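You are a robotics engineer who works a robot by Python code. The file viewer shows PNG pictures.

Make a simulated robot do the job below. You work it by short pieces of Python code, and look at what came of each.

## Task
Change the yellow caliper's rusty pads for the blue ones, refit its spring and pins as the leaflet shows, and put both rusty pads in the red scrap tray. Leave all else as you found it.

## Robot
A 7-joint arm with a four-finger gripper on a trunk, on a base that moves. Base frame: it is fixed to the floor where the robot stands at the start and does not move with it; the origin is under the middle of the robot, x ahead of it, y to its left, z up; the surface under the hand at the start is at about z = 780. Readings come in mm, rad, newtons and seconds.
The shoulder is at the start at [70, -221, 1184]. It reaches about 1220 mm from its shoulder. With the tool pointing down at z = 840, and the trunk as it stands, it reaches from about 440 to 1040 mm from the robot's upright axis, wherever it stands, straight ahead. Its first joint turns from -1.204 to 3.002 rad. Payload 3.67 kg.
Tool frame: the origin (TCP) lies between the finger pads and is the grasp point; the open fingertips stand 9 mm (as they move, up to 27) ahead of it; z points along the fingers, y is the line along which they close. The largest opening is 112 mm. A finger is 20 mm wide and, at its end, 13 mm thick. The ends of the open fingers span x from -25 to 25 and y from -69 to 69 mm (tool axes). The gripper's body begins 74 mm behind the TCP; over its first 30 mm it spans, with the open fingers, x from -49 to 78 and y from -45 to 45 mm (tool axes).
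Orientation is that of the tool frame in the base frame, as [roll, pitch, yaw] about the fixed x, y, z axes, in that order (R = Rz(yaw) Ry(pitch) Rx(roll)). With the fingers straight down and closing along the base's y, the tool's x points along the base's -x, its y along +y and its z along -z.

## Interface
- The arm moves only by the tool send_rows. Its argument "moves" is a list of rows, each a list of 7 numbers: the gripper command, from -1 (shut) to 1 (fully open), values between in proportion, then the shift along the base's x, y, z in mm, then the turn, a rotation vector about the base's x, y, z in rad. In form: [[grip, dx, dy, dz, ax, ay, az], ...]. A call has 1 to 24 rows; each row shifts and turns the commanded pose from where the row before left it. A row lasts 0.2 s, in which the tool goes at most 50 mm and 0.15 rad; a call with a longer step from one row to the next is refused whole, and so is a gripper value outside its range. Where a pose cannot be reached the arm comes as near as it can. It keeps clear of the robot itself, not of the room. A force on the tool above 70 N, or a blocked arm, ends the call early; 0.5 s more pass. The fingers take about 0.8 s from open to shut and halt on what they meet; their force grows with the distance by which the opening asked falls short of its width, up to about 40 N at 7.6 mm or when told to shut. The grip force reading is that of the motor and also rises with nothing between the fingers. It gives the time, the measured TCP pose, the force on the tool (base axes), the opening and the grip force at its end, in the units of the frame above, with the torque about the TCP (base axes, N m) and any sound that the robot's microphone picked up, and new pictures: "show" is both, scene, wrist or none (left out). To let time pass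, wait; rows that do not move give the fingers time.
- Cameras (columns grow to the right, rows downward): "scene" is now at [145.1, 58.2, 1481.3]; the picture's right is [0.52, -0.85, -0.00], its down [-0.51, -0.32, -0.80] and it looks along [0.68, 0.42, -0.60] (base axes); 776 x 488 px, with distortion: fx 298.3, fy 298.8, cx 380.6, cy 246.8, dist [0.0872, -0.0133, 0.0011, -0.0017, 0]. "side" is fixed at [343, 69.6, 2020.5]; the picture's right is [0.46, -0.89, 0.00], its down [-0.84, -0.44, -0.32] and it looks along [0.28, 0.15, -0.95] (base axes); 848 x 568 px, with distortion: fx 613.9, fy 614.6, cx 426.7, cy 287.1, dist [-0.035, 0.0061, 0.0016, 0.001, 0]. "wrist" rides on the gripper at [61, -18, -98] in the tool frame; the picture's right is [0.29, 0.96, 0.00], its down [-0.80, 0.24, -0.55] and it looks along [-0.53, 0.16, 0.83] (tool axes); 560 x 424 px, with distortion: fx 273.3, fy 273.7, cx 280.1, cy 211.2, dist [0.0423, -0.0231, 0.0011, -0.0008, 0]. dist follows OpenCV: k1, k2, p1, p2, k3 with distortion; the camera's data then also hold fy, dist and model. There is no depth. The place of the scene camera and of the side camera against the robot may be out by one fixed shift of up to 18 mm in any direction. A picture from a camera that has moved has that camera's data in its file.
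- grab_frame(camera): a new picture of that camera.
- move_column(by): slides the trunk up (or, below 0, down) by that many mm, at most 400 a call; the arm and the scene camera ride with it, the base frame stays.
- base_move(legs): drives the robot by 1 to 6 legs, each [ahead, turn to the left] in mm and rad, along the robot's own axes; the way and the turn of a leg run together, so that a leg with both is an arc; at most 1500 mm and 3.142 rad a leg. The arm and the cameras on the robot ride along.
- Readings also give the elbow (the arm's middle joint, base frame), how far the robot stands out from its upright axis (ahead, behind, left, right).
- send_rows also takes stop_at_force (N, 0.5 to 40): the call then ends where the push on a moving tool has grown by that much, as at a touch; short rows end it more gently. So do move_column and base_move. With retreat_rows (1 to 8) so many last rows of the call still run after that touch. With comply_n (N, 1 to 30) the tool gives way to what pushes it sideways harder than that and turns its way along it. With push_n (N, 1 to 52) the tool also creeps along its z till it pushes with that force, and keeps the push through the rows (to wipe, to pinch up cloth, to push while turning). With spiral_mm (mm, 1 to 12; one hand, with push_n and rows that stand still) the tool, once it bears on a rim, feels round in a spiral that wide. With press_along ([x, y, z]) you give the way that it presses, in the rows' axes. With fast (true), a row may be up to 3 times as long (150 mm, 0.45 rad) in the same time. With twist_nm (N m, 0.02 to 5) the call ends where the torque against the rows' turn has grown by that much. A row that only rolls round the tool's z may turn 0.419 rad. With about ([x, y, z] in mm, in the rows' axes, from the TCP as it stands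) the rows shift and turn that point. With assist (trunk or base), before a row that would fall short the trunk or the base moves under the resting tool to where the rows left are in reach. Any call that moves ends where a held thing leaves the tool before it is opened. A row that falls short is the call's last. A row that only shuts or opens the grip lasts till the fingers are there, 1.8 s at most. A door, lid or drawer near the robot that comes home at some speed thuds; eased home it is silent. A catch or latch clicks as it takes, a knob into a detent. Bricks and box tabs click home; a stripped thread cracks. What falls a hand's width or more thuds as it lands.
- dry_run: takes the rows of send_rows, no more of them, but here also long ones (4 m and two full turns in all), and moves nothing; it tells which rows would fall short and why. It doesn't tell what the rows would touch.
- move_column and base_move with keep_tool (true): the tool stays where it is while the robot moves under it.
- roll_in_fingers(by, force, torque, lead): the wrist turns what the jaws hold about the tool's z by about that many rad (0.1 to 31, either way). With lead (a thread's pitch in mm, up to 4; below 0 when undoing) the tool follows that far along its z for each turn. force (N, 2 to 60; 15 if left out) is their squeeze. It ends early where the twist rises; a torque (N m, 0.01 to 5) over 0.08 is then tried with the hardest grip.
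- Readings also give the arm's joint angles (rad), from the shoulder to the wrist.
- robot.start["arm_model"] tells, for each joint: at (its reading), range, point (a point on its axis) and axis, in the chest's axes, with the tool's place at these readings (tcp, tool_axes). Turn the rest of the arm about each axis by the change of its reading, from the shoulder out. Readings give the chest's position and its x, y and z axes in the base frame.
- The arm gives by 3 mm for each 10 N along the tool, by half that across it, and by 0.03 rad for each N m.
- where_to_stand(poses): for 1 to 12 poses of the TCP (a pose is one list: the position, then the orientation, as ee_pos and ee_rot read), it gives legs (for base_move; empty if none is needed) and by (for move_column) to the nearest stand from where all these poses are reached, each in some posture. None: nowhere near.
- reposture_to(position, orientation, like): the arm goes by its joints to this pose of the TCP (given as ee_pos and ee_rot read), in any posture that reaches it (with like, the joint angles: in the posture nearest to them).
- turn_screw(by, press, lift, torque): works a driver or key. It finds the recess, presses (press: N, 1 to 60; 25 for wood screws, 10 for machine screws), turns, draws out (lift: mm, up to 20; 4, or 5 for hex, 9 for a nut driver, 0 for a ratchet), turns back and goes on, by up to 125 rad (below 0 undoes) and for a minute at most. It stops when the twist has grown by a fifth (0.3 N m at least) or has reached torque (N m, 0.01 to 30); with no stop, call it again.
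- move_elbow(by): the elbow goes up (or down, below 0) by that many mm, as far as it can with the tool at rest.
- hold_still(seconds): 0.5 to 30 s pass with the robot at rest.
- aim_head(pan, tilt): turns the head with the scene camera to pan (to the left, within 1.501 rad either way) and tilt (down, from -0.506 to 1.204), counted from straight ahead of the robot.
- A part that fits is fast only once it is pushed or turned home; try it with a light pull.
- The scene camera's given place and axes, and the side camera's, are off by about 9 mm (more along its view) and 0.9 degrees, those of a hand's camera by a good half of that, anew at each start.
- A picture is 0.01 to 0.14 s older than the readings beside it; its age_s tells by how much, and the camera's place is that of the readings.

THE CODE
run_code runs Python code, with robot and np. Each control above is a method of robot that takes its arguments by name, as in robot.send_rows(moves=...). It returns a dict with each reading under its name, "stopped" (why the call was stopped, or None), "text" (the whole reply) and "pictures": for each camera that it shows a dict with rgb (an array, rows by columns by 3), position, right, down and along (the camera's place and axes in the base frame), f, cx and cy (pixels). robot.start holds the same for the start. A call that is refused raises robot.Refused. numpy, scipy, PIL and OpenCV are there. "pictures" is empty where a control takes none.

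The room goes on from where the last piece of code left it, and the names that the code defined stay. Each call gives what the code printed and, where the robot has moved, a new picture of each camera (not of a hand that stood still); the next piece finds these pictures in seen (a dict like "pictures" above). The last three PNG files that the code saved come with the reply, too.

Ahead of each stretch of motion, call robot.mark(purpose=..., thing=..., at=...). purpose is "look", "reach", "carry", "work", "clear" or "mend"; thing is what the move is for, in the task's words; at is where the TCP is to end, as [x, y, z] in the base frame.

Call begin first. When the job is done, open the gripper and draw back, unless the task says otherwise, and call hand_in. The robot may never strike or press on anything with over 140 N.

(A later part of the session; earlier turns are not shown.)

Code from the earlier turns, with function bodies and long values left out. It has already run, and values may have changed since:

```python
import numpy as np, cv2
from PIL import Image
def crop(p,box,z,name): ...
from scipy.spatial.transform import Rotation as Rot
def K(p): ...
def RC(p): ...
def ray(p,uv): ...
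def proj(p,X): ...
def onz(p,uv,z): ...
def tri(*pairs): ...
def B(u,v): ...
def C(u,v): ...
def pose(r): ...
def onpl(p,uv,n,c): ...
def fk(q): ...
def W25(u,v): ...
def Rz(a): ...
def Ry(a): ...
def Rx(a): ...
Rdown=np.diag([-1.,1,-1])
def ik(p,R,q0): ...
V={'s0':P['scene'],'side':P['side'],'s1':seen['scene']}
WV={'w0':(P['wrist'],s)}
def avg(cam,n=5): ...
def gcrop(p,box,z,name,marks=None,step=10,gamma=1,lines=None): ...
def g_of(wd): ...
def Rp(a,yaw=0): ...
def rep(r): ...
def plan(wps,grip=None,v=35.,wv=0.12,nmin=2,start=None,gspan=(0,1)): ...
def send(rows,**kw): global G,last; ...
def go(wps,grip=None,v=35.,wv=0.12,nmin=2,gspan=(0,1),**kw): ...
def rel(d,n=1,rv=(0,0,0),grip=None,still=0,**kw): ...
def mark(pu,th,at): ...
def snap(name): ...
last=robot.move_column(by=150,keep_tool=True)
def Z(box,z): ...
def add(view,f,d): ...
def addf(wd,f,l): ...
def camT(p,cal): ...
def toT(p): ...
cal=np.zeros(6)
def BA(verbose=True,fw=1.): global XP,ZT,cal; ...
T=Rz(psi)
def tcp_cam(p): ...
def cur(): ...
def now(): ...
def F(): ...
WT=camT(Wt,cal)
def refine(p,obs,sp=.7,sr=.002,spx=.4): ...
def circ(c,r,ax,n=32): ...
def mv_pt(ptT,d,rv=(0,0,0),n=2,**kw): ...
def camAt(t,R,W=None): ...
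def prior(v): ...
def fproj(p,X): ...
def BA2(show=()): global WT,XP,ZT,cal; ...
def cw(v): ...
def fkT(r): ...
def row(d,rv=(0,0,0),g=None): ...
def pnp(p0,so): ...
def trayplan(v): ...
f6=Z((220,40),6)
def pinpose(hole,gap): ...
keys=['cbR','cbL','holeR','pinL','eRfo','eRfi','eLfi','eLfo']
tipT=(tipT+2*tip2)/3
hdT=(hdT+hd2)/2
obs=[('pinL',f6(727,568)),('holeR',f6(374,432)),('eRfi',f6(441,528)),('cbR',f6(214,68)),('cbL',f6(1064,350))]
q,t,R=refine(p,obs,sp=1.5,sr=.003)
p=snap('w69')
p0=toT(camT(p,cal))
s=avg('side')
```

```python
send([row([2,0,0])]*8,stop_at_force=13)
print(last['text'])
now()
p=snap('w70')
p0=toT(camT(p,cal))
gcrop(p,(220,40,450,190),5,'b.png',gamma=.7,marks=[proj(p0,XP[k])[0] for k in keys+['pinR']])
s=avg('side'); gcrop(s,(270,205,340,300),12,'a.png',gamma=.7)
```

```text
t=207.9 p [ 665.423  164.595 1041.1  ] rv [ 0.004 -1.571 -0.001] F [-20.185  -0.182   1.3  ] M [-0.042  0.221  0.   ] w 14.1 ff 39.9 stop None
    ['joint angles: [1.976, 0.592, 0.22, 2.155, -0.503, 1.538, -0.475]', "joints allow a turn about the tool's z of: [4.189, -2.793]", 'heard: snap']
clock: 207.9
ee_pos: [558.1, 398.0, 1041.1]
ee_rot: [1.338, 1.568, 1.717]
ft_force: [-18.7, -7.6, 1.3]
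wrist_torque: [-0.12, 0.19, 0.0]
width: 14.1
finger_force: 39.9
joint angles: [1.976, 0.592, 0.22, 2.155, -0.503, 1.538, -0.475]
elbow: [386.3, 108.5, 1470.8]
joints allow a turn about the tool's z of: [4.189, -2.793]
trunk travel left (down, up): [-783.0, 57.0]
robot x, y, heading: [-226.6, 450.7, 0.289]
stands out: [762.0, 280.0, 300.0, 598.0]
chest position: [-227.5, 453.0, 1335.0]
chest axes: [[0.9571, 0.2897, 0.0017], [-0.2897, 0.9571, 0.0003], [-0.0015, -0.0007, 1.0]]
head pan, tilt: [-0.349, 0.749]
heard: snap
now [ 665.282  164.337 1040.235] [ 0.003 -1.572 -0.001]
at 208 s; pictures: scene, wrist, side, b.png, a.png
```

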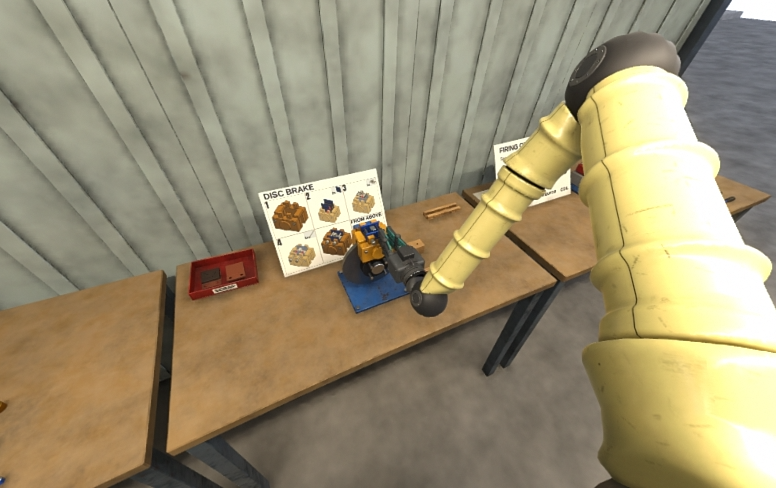

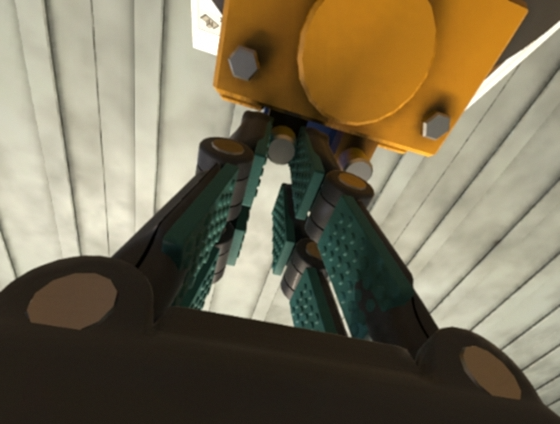

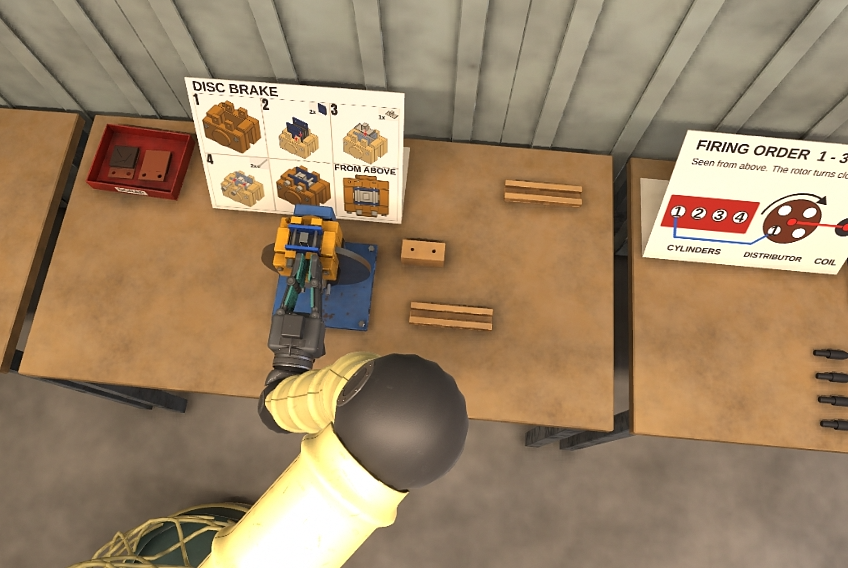

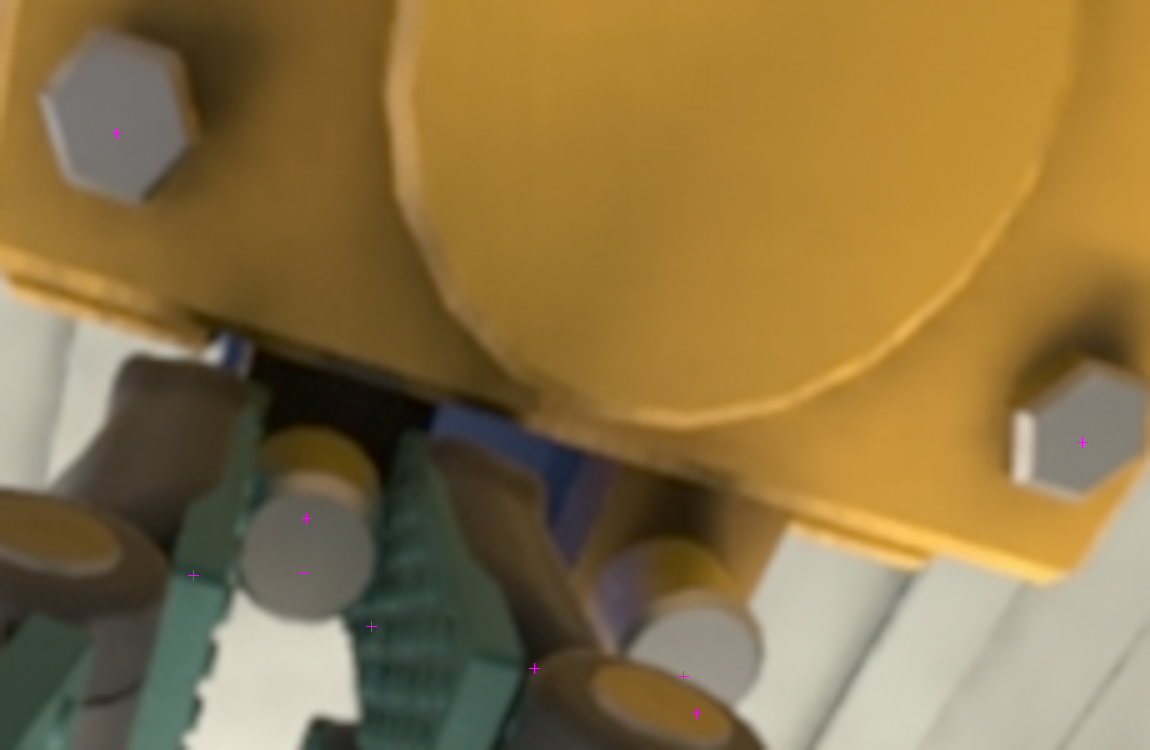

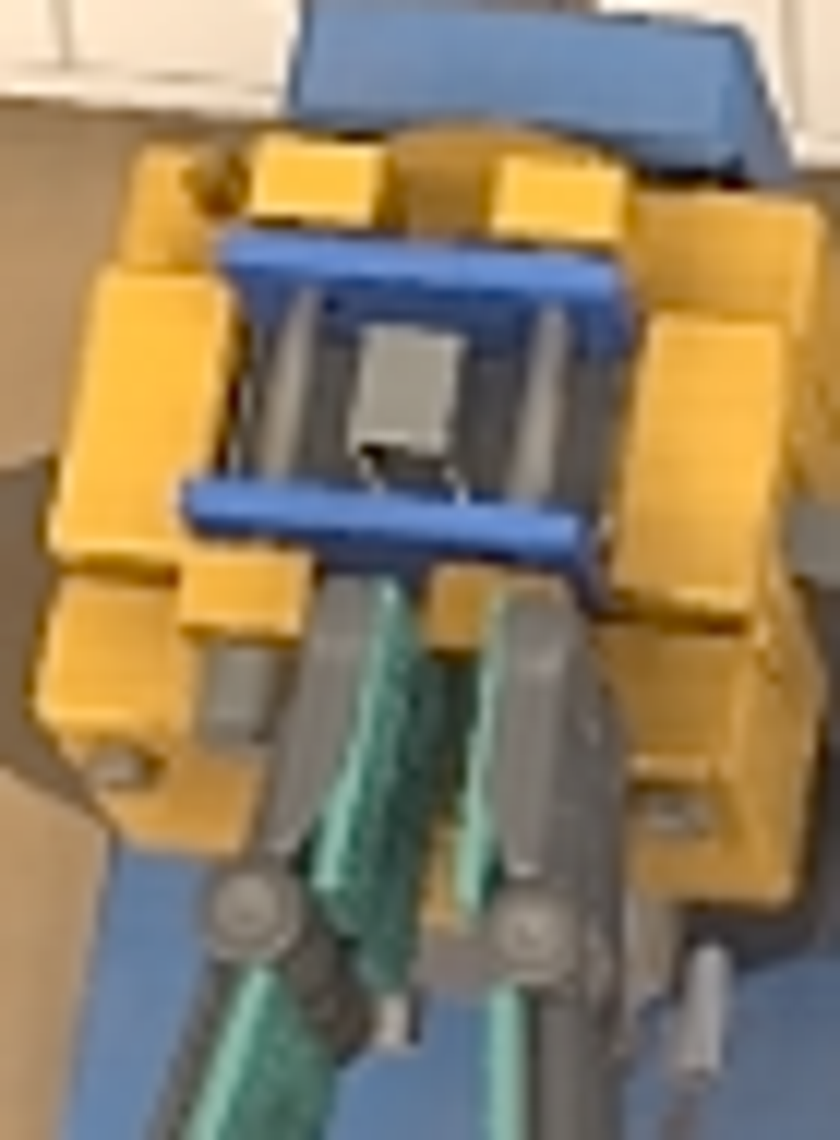

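```python
f5=Z((220,40),5)
q,t,R=refine(p,[('cbR',f5(116,115)),('cbL',f5(1088,425))],sp=1.5,sr=.003); print('head',t+R@hdT)
rel([-7.5,0,0],2,still=2)
print(last['text'])
now()
p=snap('w71')
gcrop(p,(220,40,460,190),5,'b.png',gamma=.7)
```

```text
refine [-0.031  1.016  0.597  0.001  0.001 -0.001] res [ 0.  -0.1 -0.   0.1] tcp [ 665.033  164.331 1040.578]
head [ 681.555  164.442 1025.923]
t=208.8 p [ 665.33   164.632 1041.   ] rv [ 0.005 -1.575  0.   ] F [-4.945  1.635 -0.1  ] M [0.005 0.149 0.04 ] w 14.1 ff 40.2 stop None
    ['mean force: [-5.95, -0.35, 0.18]', 'joint angles: [1.976, 0.593, 0.218, 2.159, -0.506, 1.545, -0.475]', "joints allow a turn about the tool's z of: [4.189, -2.793]"]
clock: 208.8
ee_pos: [558.0, 398.0, 1041.0]
ee_rot: [0.65, 1.566, 1.03]
ft_force: [-5.2, -0.3, -0.1]
mean force: [-5.95, -0.35, 0.18]
wrist_torque: [-0.05, 0.14, 0.04]
width: 14.1
finger_force: 40.2
joint angles: [1.976, 0.593, 0.218, 2.159, -0.506, 1.545, -0.475]
elbow: [386.3, 108.5, 1470.8]
joints allow a turn about the tool's z of: [4.189, -2.793]
trunk travel left (down, up): [-783.0, 57.0]
robot x, y, heading: [-226.4, 450.8, 0.291]
stands out: [762.0, 280.0, 300.0, 599.0]
chest position: [-226.5, 452.2, 1334.5]
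chest axes: [[0.9569, 0.2905, 0.0004], [-0.2905, 0.9569, 0.0002], [-0.0003, -0.0002, 1.0]]
head pan, tilt: [-0.349, 0.749]
now [ 665.362  164.705 1039.818] [ 0.004 -1.574 -0.002]
at 209 s; pictures: scene, wrist, side, b.png
```

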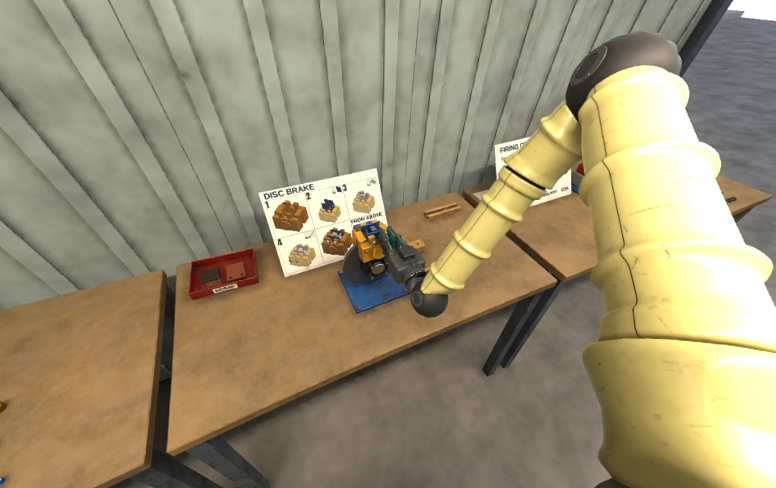

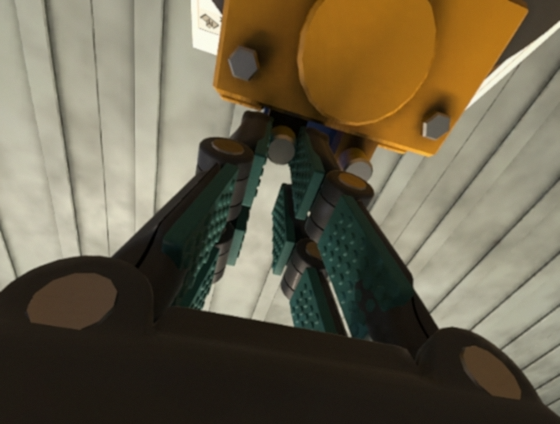

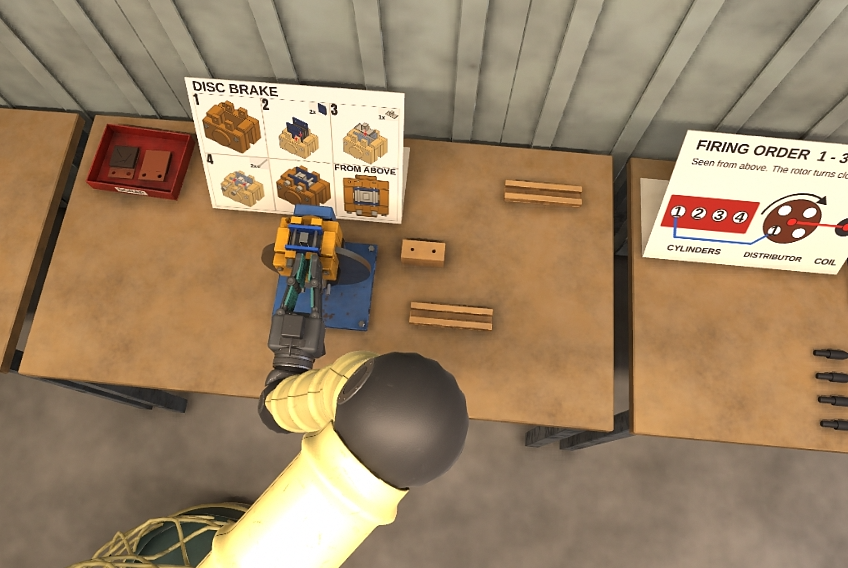

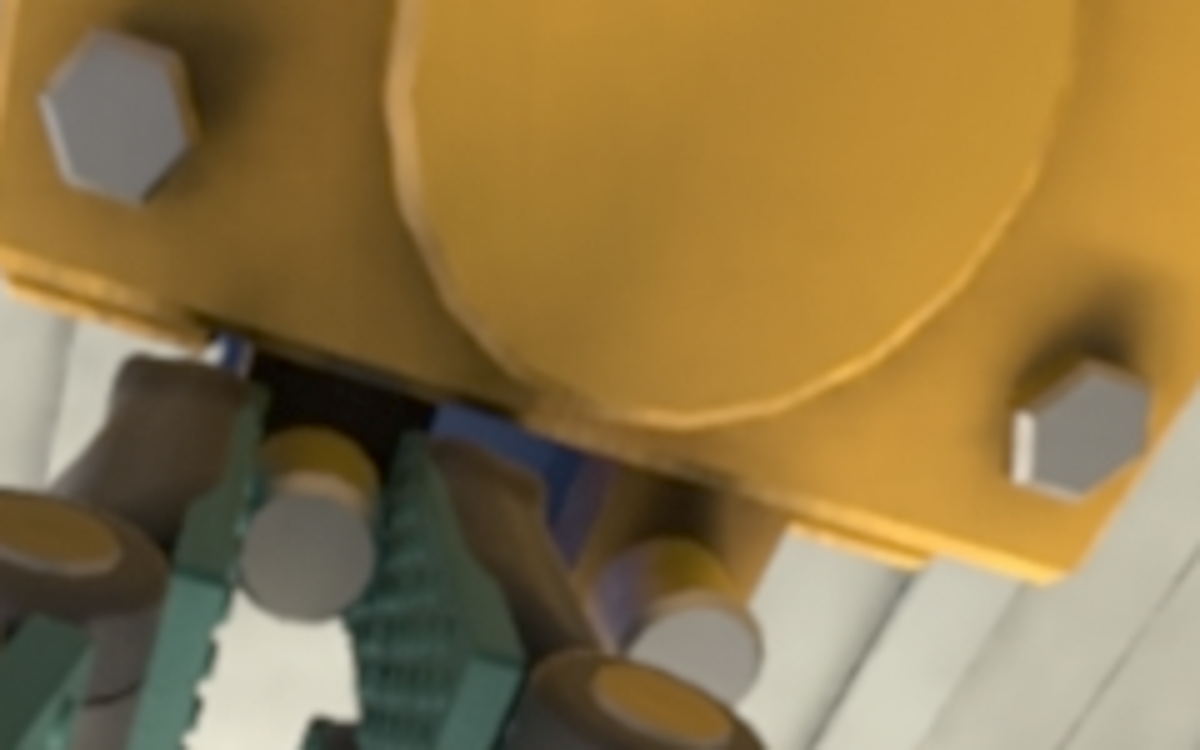

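```python
rel([-6,0,0],2,still=2)
print(last['text'])
now()
p=snap('w72')
gcrop(p,(220,40,460,190),5,'b.png',gamma=.7)
```

```text
t=209.7 p [ 665.088  164.835 1040.7  ] rv [ 0.002 -1.582 -0.   ] F [8.913 0.236 0.4  ] M [ 0.026 -0.096 -0.02 ] w 14.1 ff 39.6 stop None
    ['mean force: [7.51, 3.34, 0.07]', 'joint angles: [1.972, 0.593, 0.22, 2.159, -0.508, 1.557, -0.478]', "joints allow a turn about the tool's z of: [4.189, -2.793]"]
clock: 209.7
ee_pos: [557.7, 398.1, 1040.7]
ee_rot: [0.126, 1.559, 0.504]
ft_force: [8.2, 3.5, 0.4]
mean force: [7.51, 3.34, 0.07]
wrist_torque: [0.06, -0.08, -0.02]
width: 14.1
finger_force: 39.6
joint angles: [1.972, 0.593, 0.22, 2.159, -0.508, 1.557, -0.478]
elbow: [383.8, 109.9, 1469.5]
joints allow a turn about the tool's z of: [4.189, -2.793]
trunk travel left (down, up): [-783.0, 57.0]
robot x, y, heading: [-226.4, 450.8, 0.291]
stands out: [762.0, 280.0, 300.0, 599.0]
chest position: [-224.9, 452.4, 1334.1]
chest axes: [[0.957, 0.2902, -0.0007], [-0.2902, 0.957, 0.0002], [0.0008, 0.0, 1.0]]
head pan, tilt: [-0.349, 0.749]
now [ 664.724  164.657 1039.843] [ 0.001 -1.583  0.   ]
at 210 s; pictures: scene, wrist, side, b.png
```

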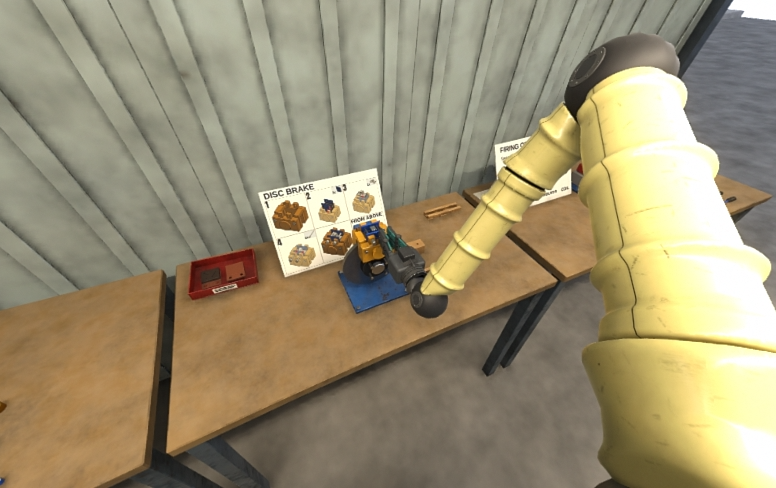

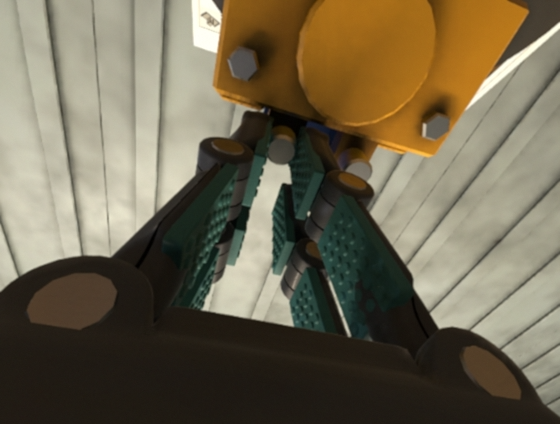

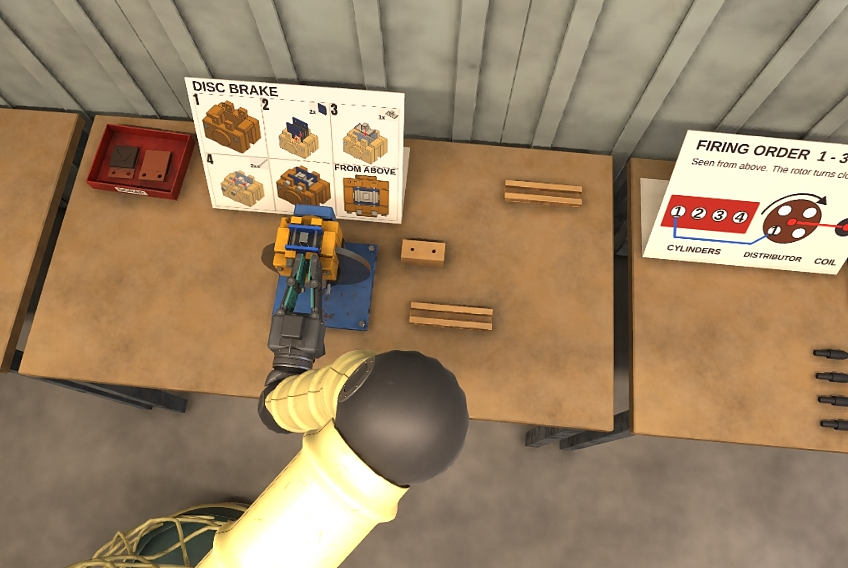

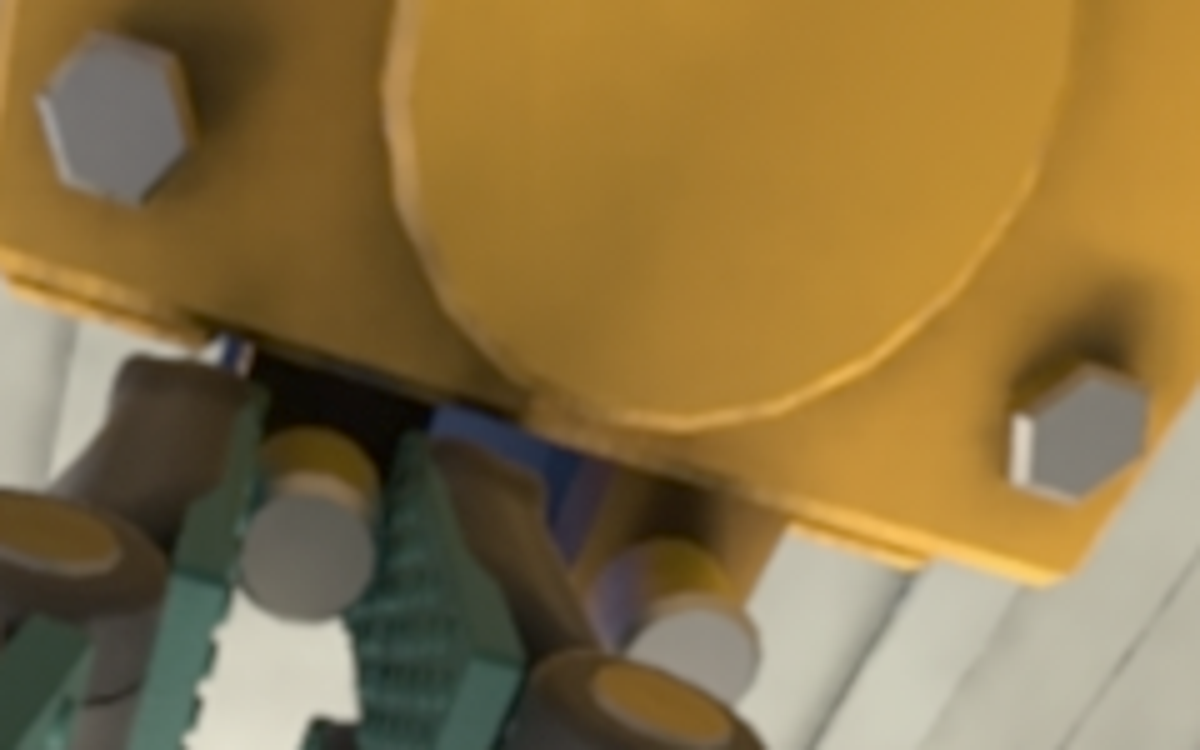

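```python
mark('clear','right pin',[636,164.6,1040])
g=g_of(21)
send([row([0,0,0],g=g),row([-6,0,0],g=g),row([-12,0,0],g=g),row([-7,0,0],g=g)])
now()
p=snap('w73')
p0=toT(camT(p,cal))
gcrop(p,(220,30,440,180),5,'b.png',gamma=.7,marks=[proj(p0,XP[k])[0] for k in keys+['pinR']])
s=avg('side',10); gcrop(s,(270,205,340,285),13,'a.png',gamma=.7)
gcrop(V['side'],(270,205,340,285),13,'c.png',gamma=.7)
```

```text
t=212.1 p [ 636.233  164.214 1040.6  ] rv [ 0.004 -1.572 -0.002] F [-0.744  0.295  0.8  ] M [-0.035 -0.008 -0.05 ] w 20.7 ff 0.1 stop None
    ['joint angles: [1.977, 0.607, 0.195, 2.213, -0.529, 1.593, -0.487]', "joints allow a turn about the tool's z of: [4.189, -2.967]"]
now [ 636.155  164.454 1040.192] [ 0.003 -1.573 -0.003]
at 212 s; pictures: scene, wrist, side, b.png, a.png, c.png
```

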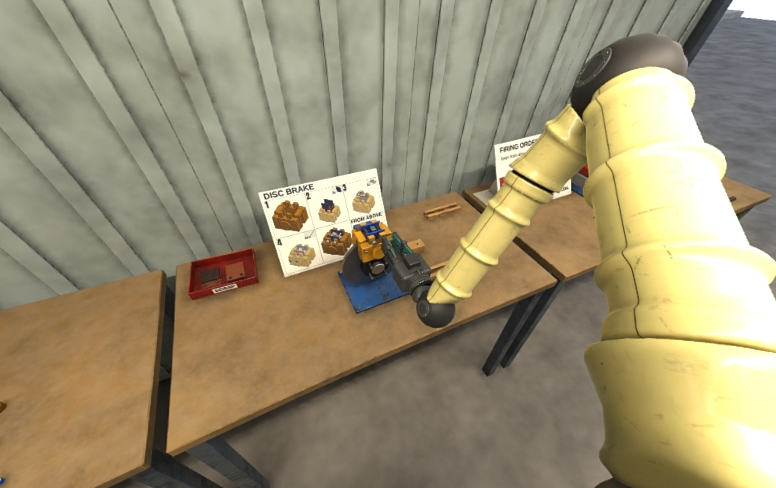

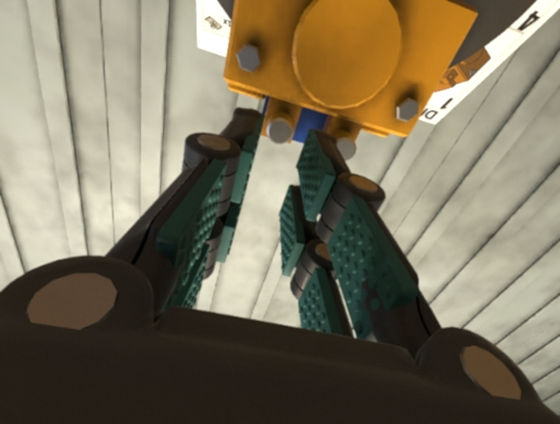

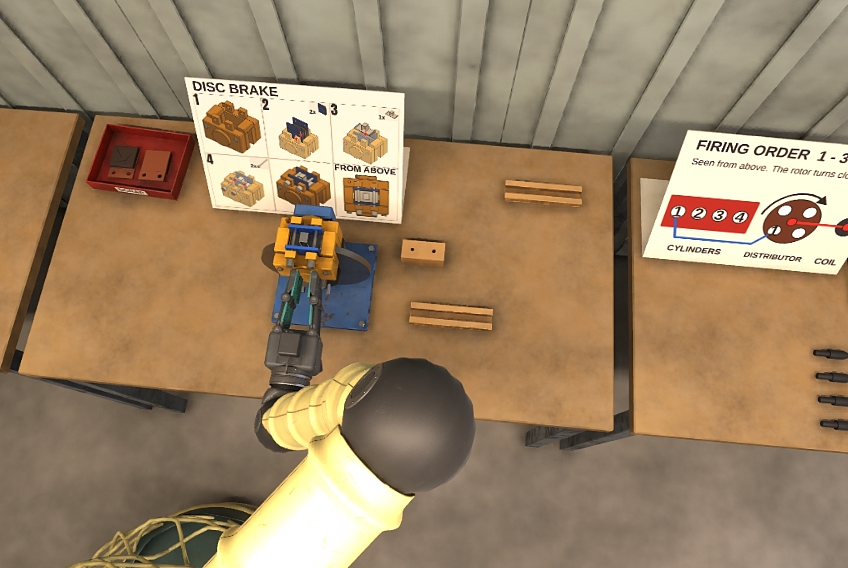

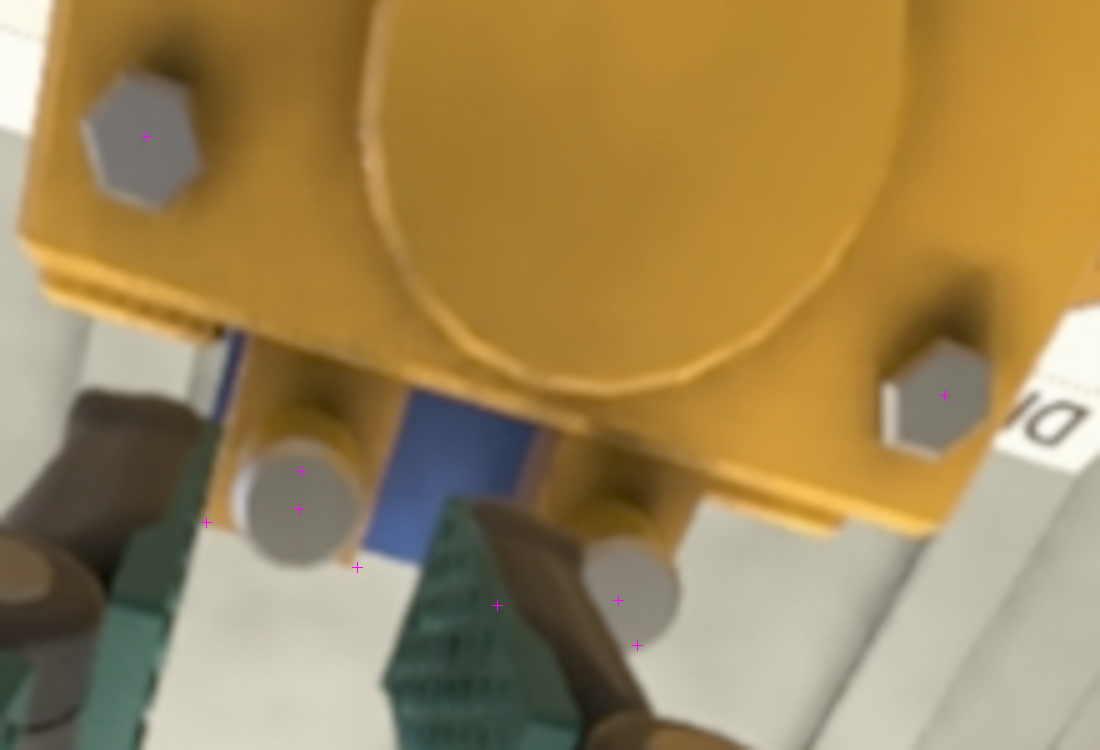

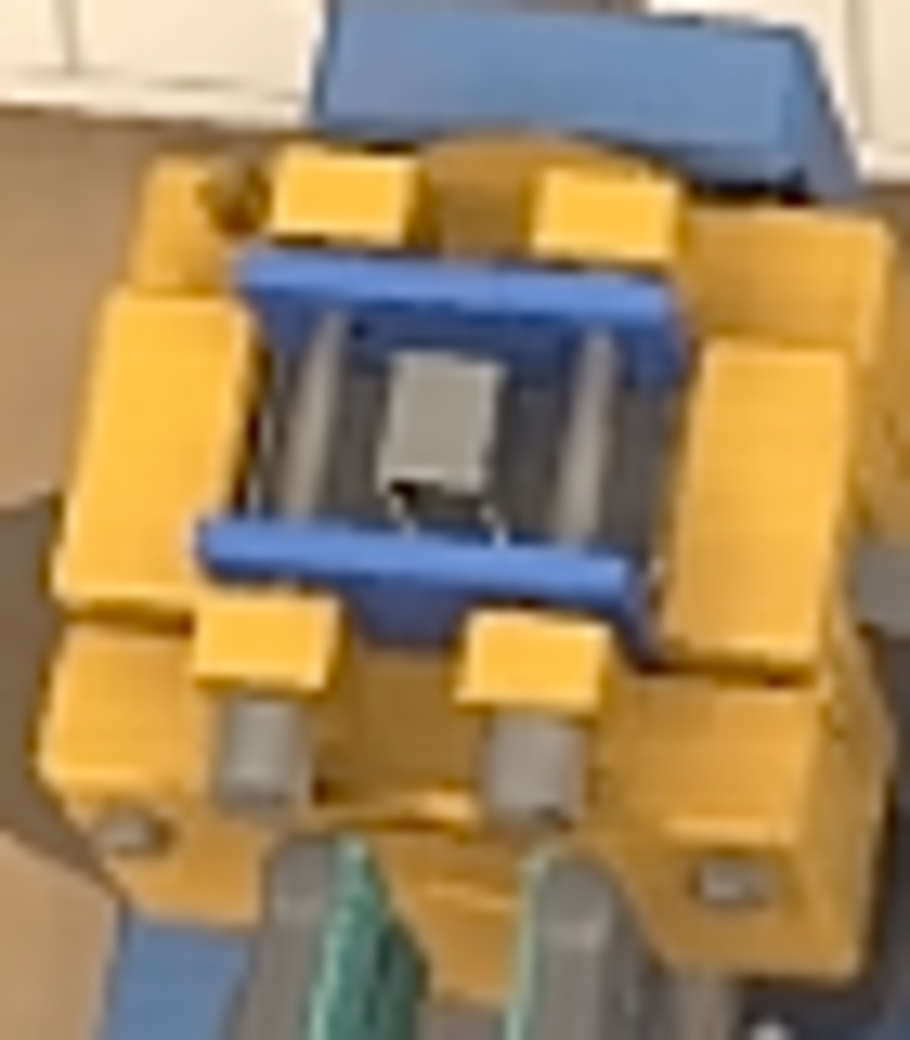

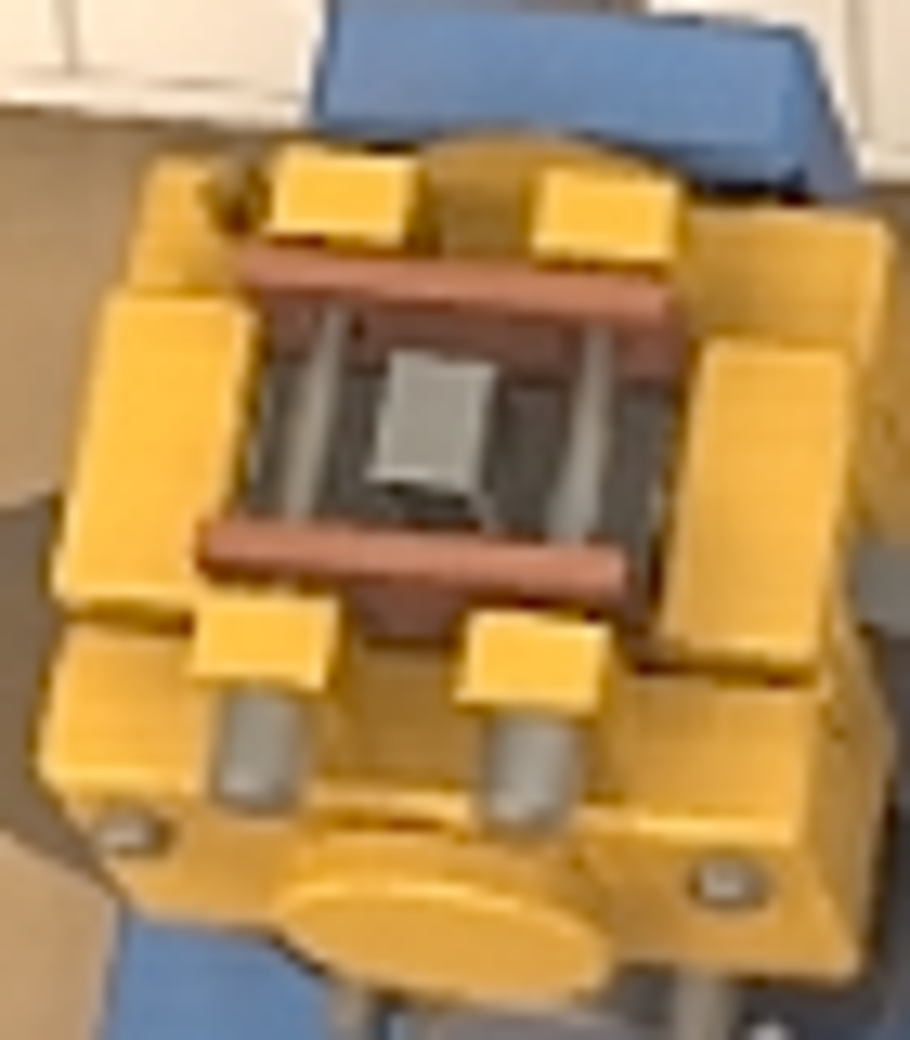

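```python
s=avg('side',20)
a=s['rgb'].astype(float); b=V['side']['rgb'].astype(float)
for nm,c0,c1 in [('L',288,292),('R',309,313)]:
    print(nm)
    for r in range(254,273):
        print(r,a[r,c0:c1].mean(0).round(),b[r,c0:c1].mean(0).round())
im=np.vstack([s['rgb'][248:275,280:322],V['side']['rgb'][248:275,280:322]])
Image.fromarray(im).resize((42*20,54*20),Image.LANCZOS).save('a.png')
print(list(WV.keys()))
for k,(pp,ll) in WV.items():
    t_,R_=pose(ll); t_=T.T@t_
    if abs((T.T@R_)[0,2])>.95: print(k,t_.round(1),ll['width'])
```

```text
L
254 [254. 175.  41.] [255. 178.  43.]
255 [254. 177.  46.] [254. 175.  44.]
256 [255. 187.  72.] [252. 181.  66.]
257 [168. 113.  31.] [166. 111.  29.]
258 [104.  70.  23.] [131.  98.  52.]
259 [132. 113.  88.] [128. 110.  83.]
260 [125. 112.  93.] [125. 110.  89.]
261 [124. 112.  95.] [124. 110.  90.]
262 [126. 114.  97.] [125. 112.  92.]
263 [128. 117. 100.] [126. 112.  94.]
264 [133. 122. 106.] [131. 117. 100.]
265 [107.  94.  79.] [128. 112.  94.]
266 [84. 68. 50.] [106.  83.  60.]
267 [102.  78.  53.] [114.  76.  36.]
268 [124.  89.  52.] [184. 127.  64.]
269 [140.  98.  52.] [185. 118.  38.]
270 [132.  90.  44.] [186. 116.  32.]
271 [127.  90.  46.] [186. 115.  30.]
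272 [131.  96.  53.] [190. 118.  30.]
R
254 [253. 173.  44.] [254. 178.  46.]
255 [254. 173.  40.] [254. 178.  42.]
256 [255. 175.  43.] [255. 178.  43.]
257 [252. 173.  47.] [252. 177.  47.]
258 [240. 172.  65.] [244. 177.  66.]
259 [158. 109.  39.] [162. 114.  39.]
260 [133. 106.  68.] [130. 101.  61.]
261 [133. 116.  95.] [134. 116.  94.]
262 [130. 116.  99.] [131. 118. 100.]
263 [128. 115.  98.] [131. 119. 102.]
264 [128. 115.  98.] [134. 122. 105.]
265 [129. 117. 100.] [134. 122. 104.]
266 [127. 115.  98.] [141. 127. 108.]
267 [88. 72. 52.] [128. 106.  82.]
268 [87. 64. 38.] [112.  80.  45.]
269 [98. 71. 37.] [126.  81.  31.]
270 [111.  88.  50.] [158. 100.  34.]
271 [116. 101.  66.] [182. 116.  39.]
272 [101.  90.  59.] [184. 115.  33.]
['w0', 'w1', 'w2', 'w3', 'w4', 'w5', 'w6', 'w7', 'w8', 'w9', 'w10', 'w11', 'w12', 'w13', 'w14', 'w15', 'w16', 'w17', 'w18', 'w19', 'w20', 'w21', 'w22', 'w23', 'w24', 'w25', 'w26', 'w27', 'w28', 'w29', 'w30', 'w31', 'w32', 'w33', 'w34', 'w35', 'w36', 'w37', 'w38', 'w39', 'w40', 'w41', 'w42', 'w43', 'w44', 'w45', 'w46', 'w47', 'w48', 'w49', 'w50', 'w51', 'w52', 'w53', 'w54', 'w55', 'w56', 'w57', 'w58', 'w59', 'w60', 'w61', 'w62', 'w63', 'w64', 'w65', 'w66', 'w67', 'w68', 'w69', 'w70', 'w71', 'w72', 'w73']
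w4 [ 640.3  164.7 1042.3] 20.9
w5 [ 665.6  163.9 1041. ] 14.1
w6 [ 652.5  163.2 1041.3] 14.1
w7 [ 568.   162.8 1041.2] 14.1
w11 [ 644.1  200.4 1041.1] 20.5
w12 [ 575.3  200.8 1041. ] 14.0
w56 [ 580.8  201.6 1040. ] 14.3
w57 [ 588.2  198.9 1041. ] 14.3
w58 [ 618.   199.9 1041.3] 14.3
w59 [ 656.9  200.6 1040.3] 14.3
w60 [ 665.7  199.5 1040.5] 14.3
w61 [ 665.7  199.5 1040.5] 14.3
w65 [ 577.4  164.9 1042.6] 14.1
w66 [ 586.9  165.  1039.1] 14.1
w67 [ 615.9  163.7 1041.5] 14.1
w68 [ 635.5  163.1 1041.5] 14.1
w69 [ 654.6  163.3 1040.6] 14.1
w70 [ 665.4  164.6 1041.1] 14.1
w71 [ 665.3  164.6 1041. ] 14.1
w72 [ 665.1  164.8 1040.7] 14.1
w73 [ 636.2  164.2 1040.6] 20.7
at 212 s; pictures: a.png
```

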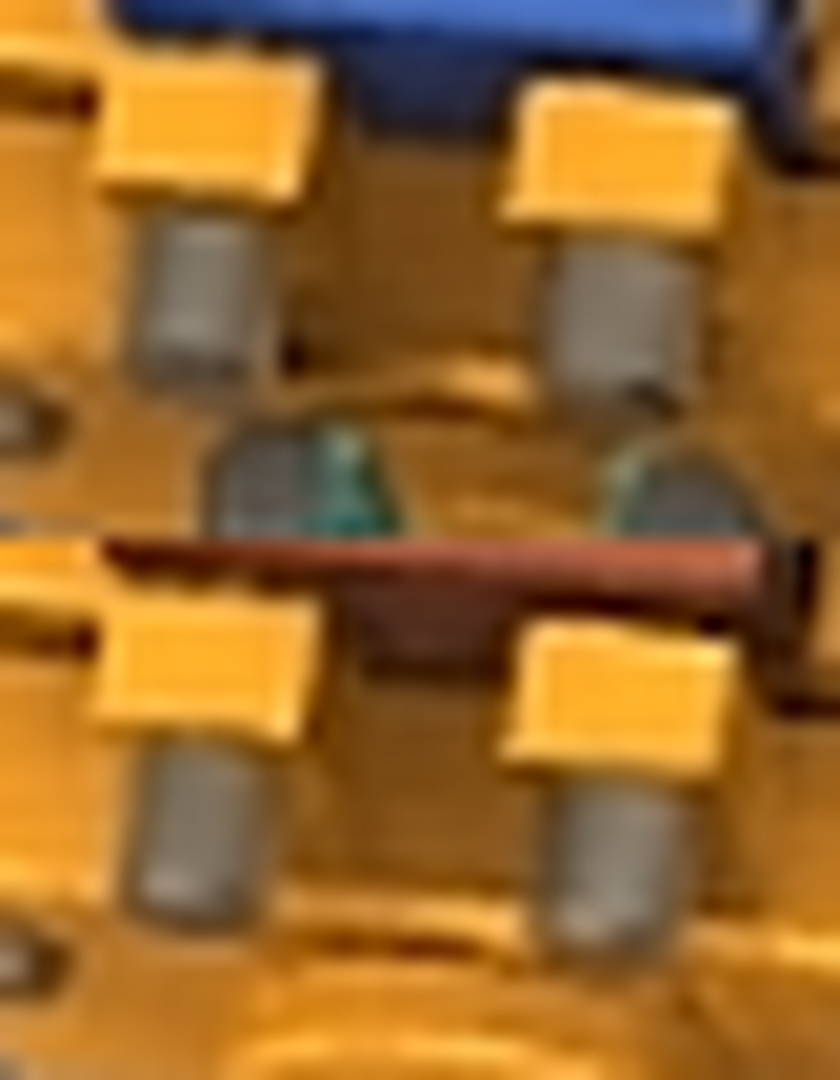

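```python
gcrop(WV['w4'][0],(220,30,440,180),5,'a.png',gamma=.7)
gcrop(WV['w73'][0],(220,30,440,180),5,'b.png',gamma=.7)
gcrop(WV['w68'][0],(220,30,440,180),5,'c.png',gamma=.7)
```

```text
at 212 s; pictures: a.png, b.png, c.png
```

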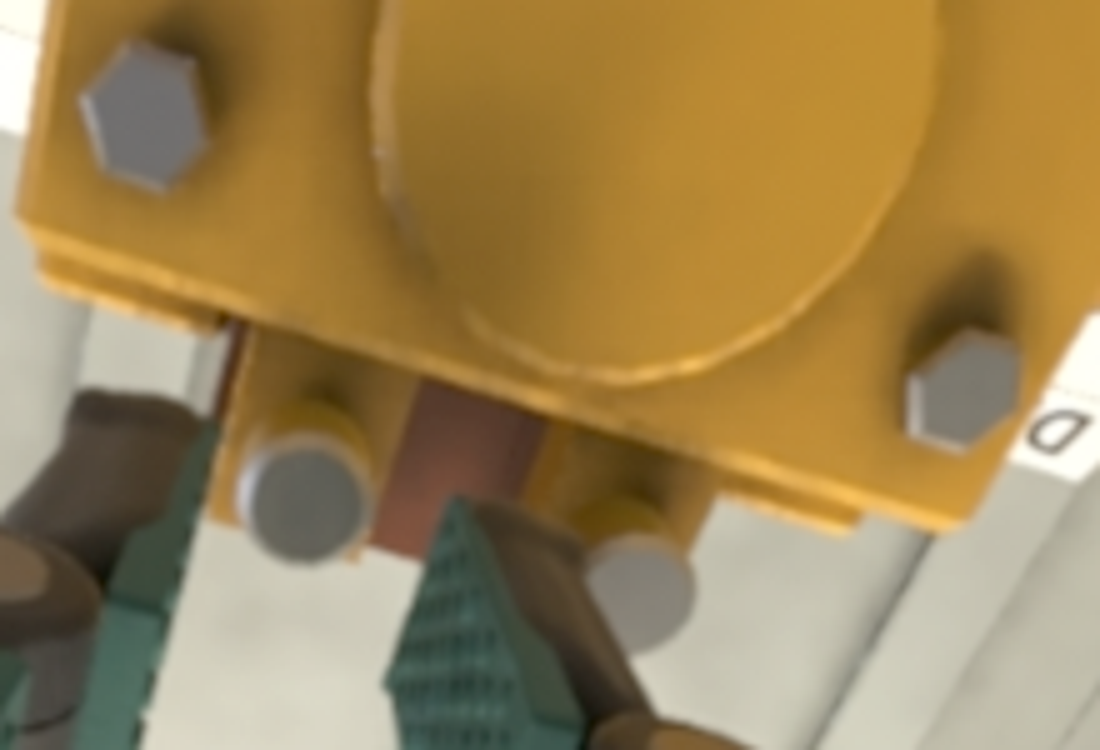

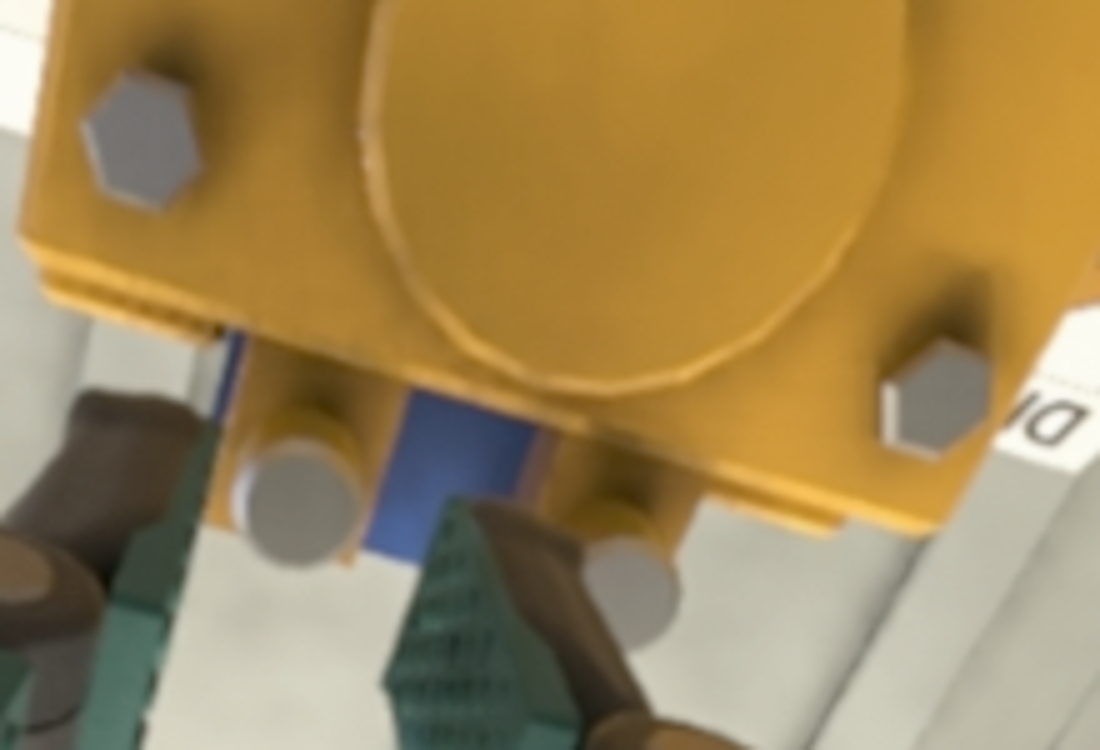

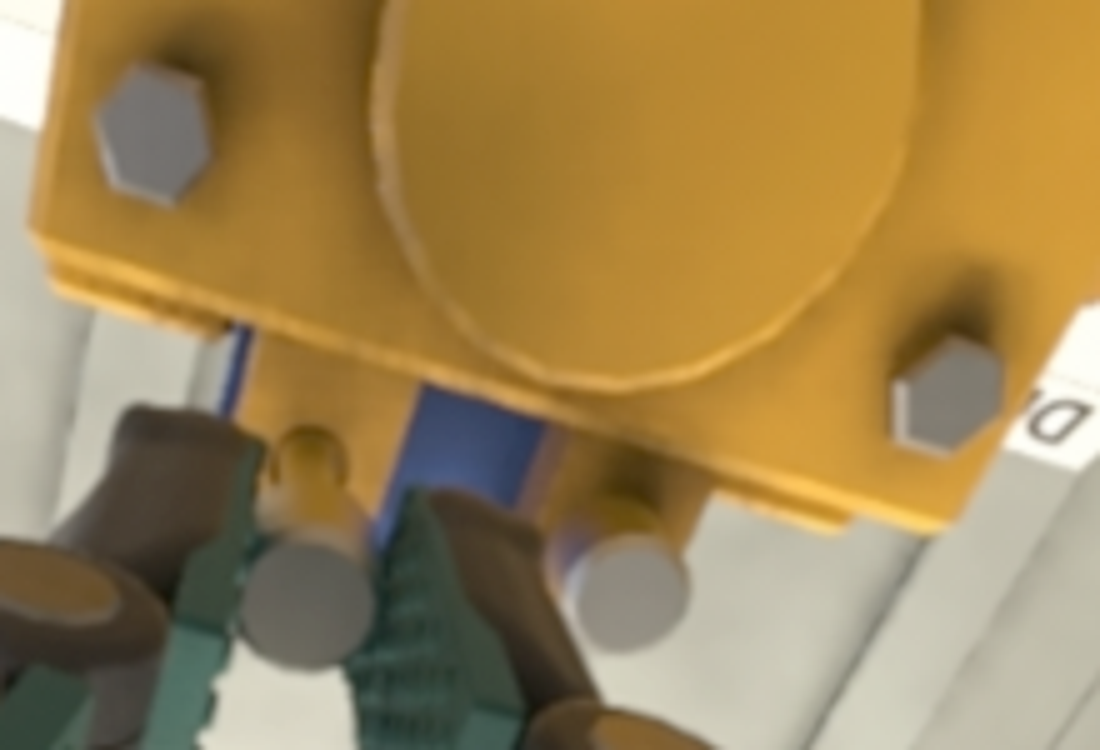

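```python
rows=plan([([605,163,1045],None),([560,150,1080],None)],grip=1,gspan=(.2,1))
dr=robot.dry_run(moves=rows); print(dr['text'])
if 'every row' in dr['text']:
    mark('clear','yellow caliper',[560,150,1080])
    send(rows)
now()
s=avg('side',10); gcrop(s,(255,195,385,335),7,'a.png',gamma=.8)
im=np.vstack([s['rgb'][60:460],V['side']['rgb'][60:460]])
Image.fromarray(im).resize((1272,1200),Image.LANCZOS).save('b.png')
gcrop(s,(75,110,215,215),7,'c.png',gamma=.8)
```

```text
every row is in reach
t=213.3 p [ 557.065  150.065 1080.8  ] rv [ 0.006 -1.569 -0.001] F [-0.184 -0.465  0.9  ] M [ 0.007  0.019 -0.02 ] w 111.6 ff 0.1 stop None
    ['joint angles: [2.093, 0.668, 0.061, 2.396, -0.609, 1.667, -0.522]', "joints allow a turn about the tool's z of: [4.014, -2.967]"]
now [ 556.974  150.052 1079.585] [ 0.006 -1.569 -0.001]
at 213 s; pictures: scene, wrist, side, a.png, b.png, c.png
```

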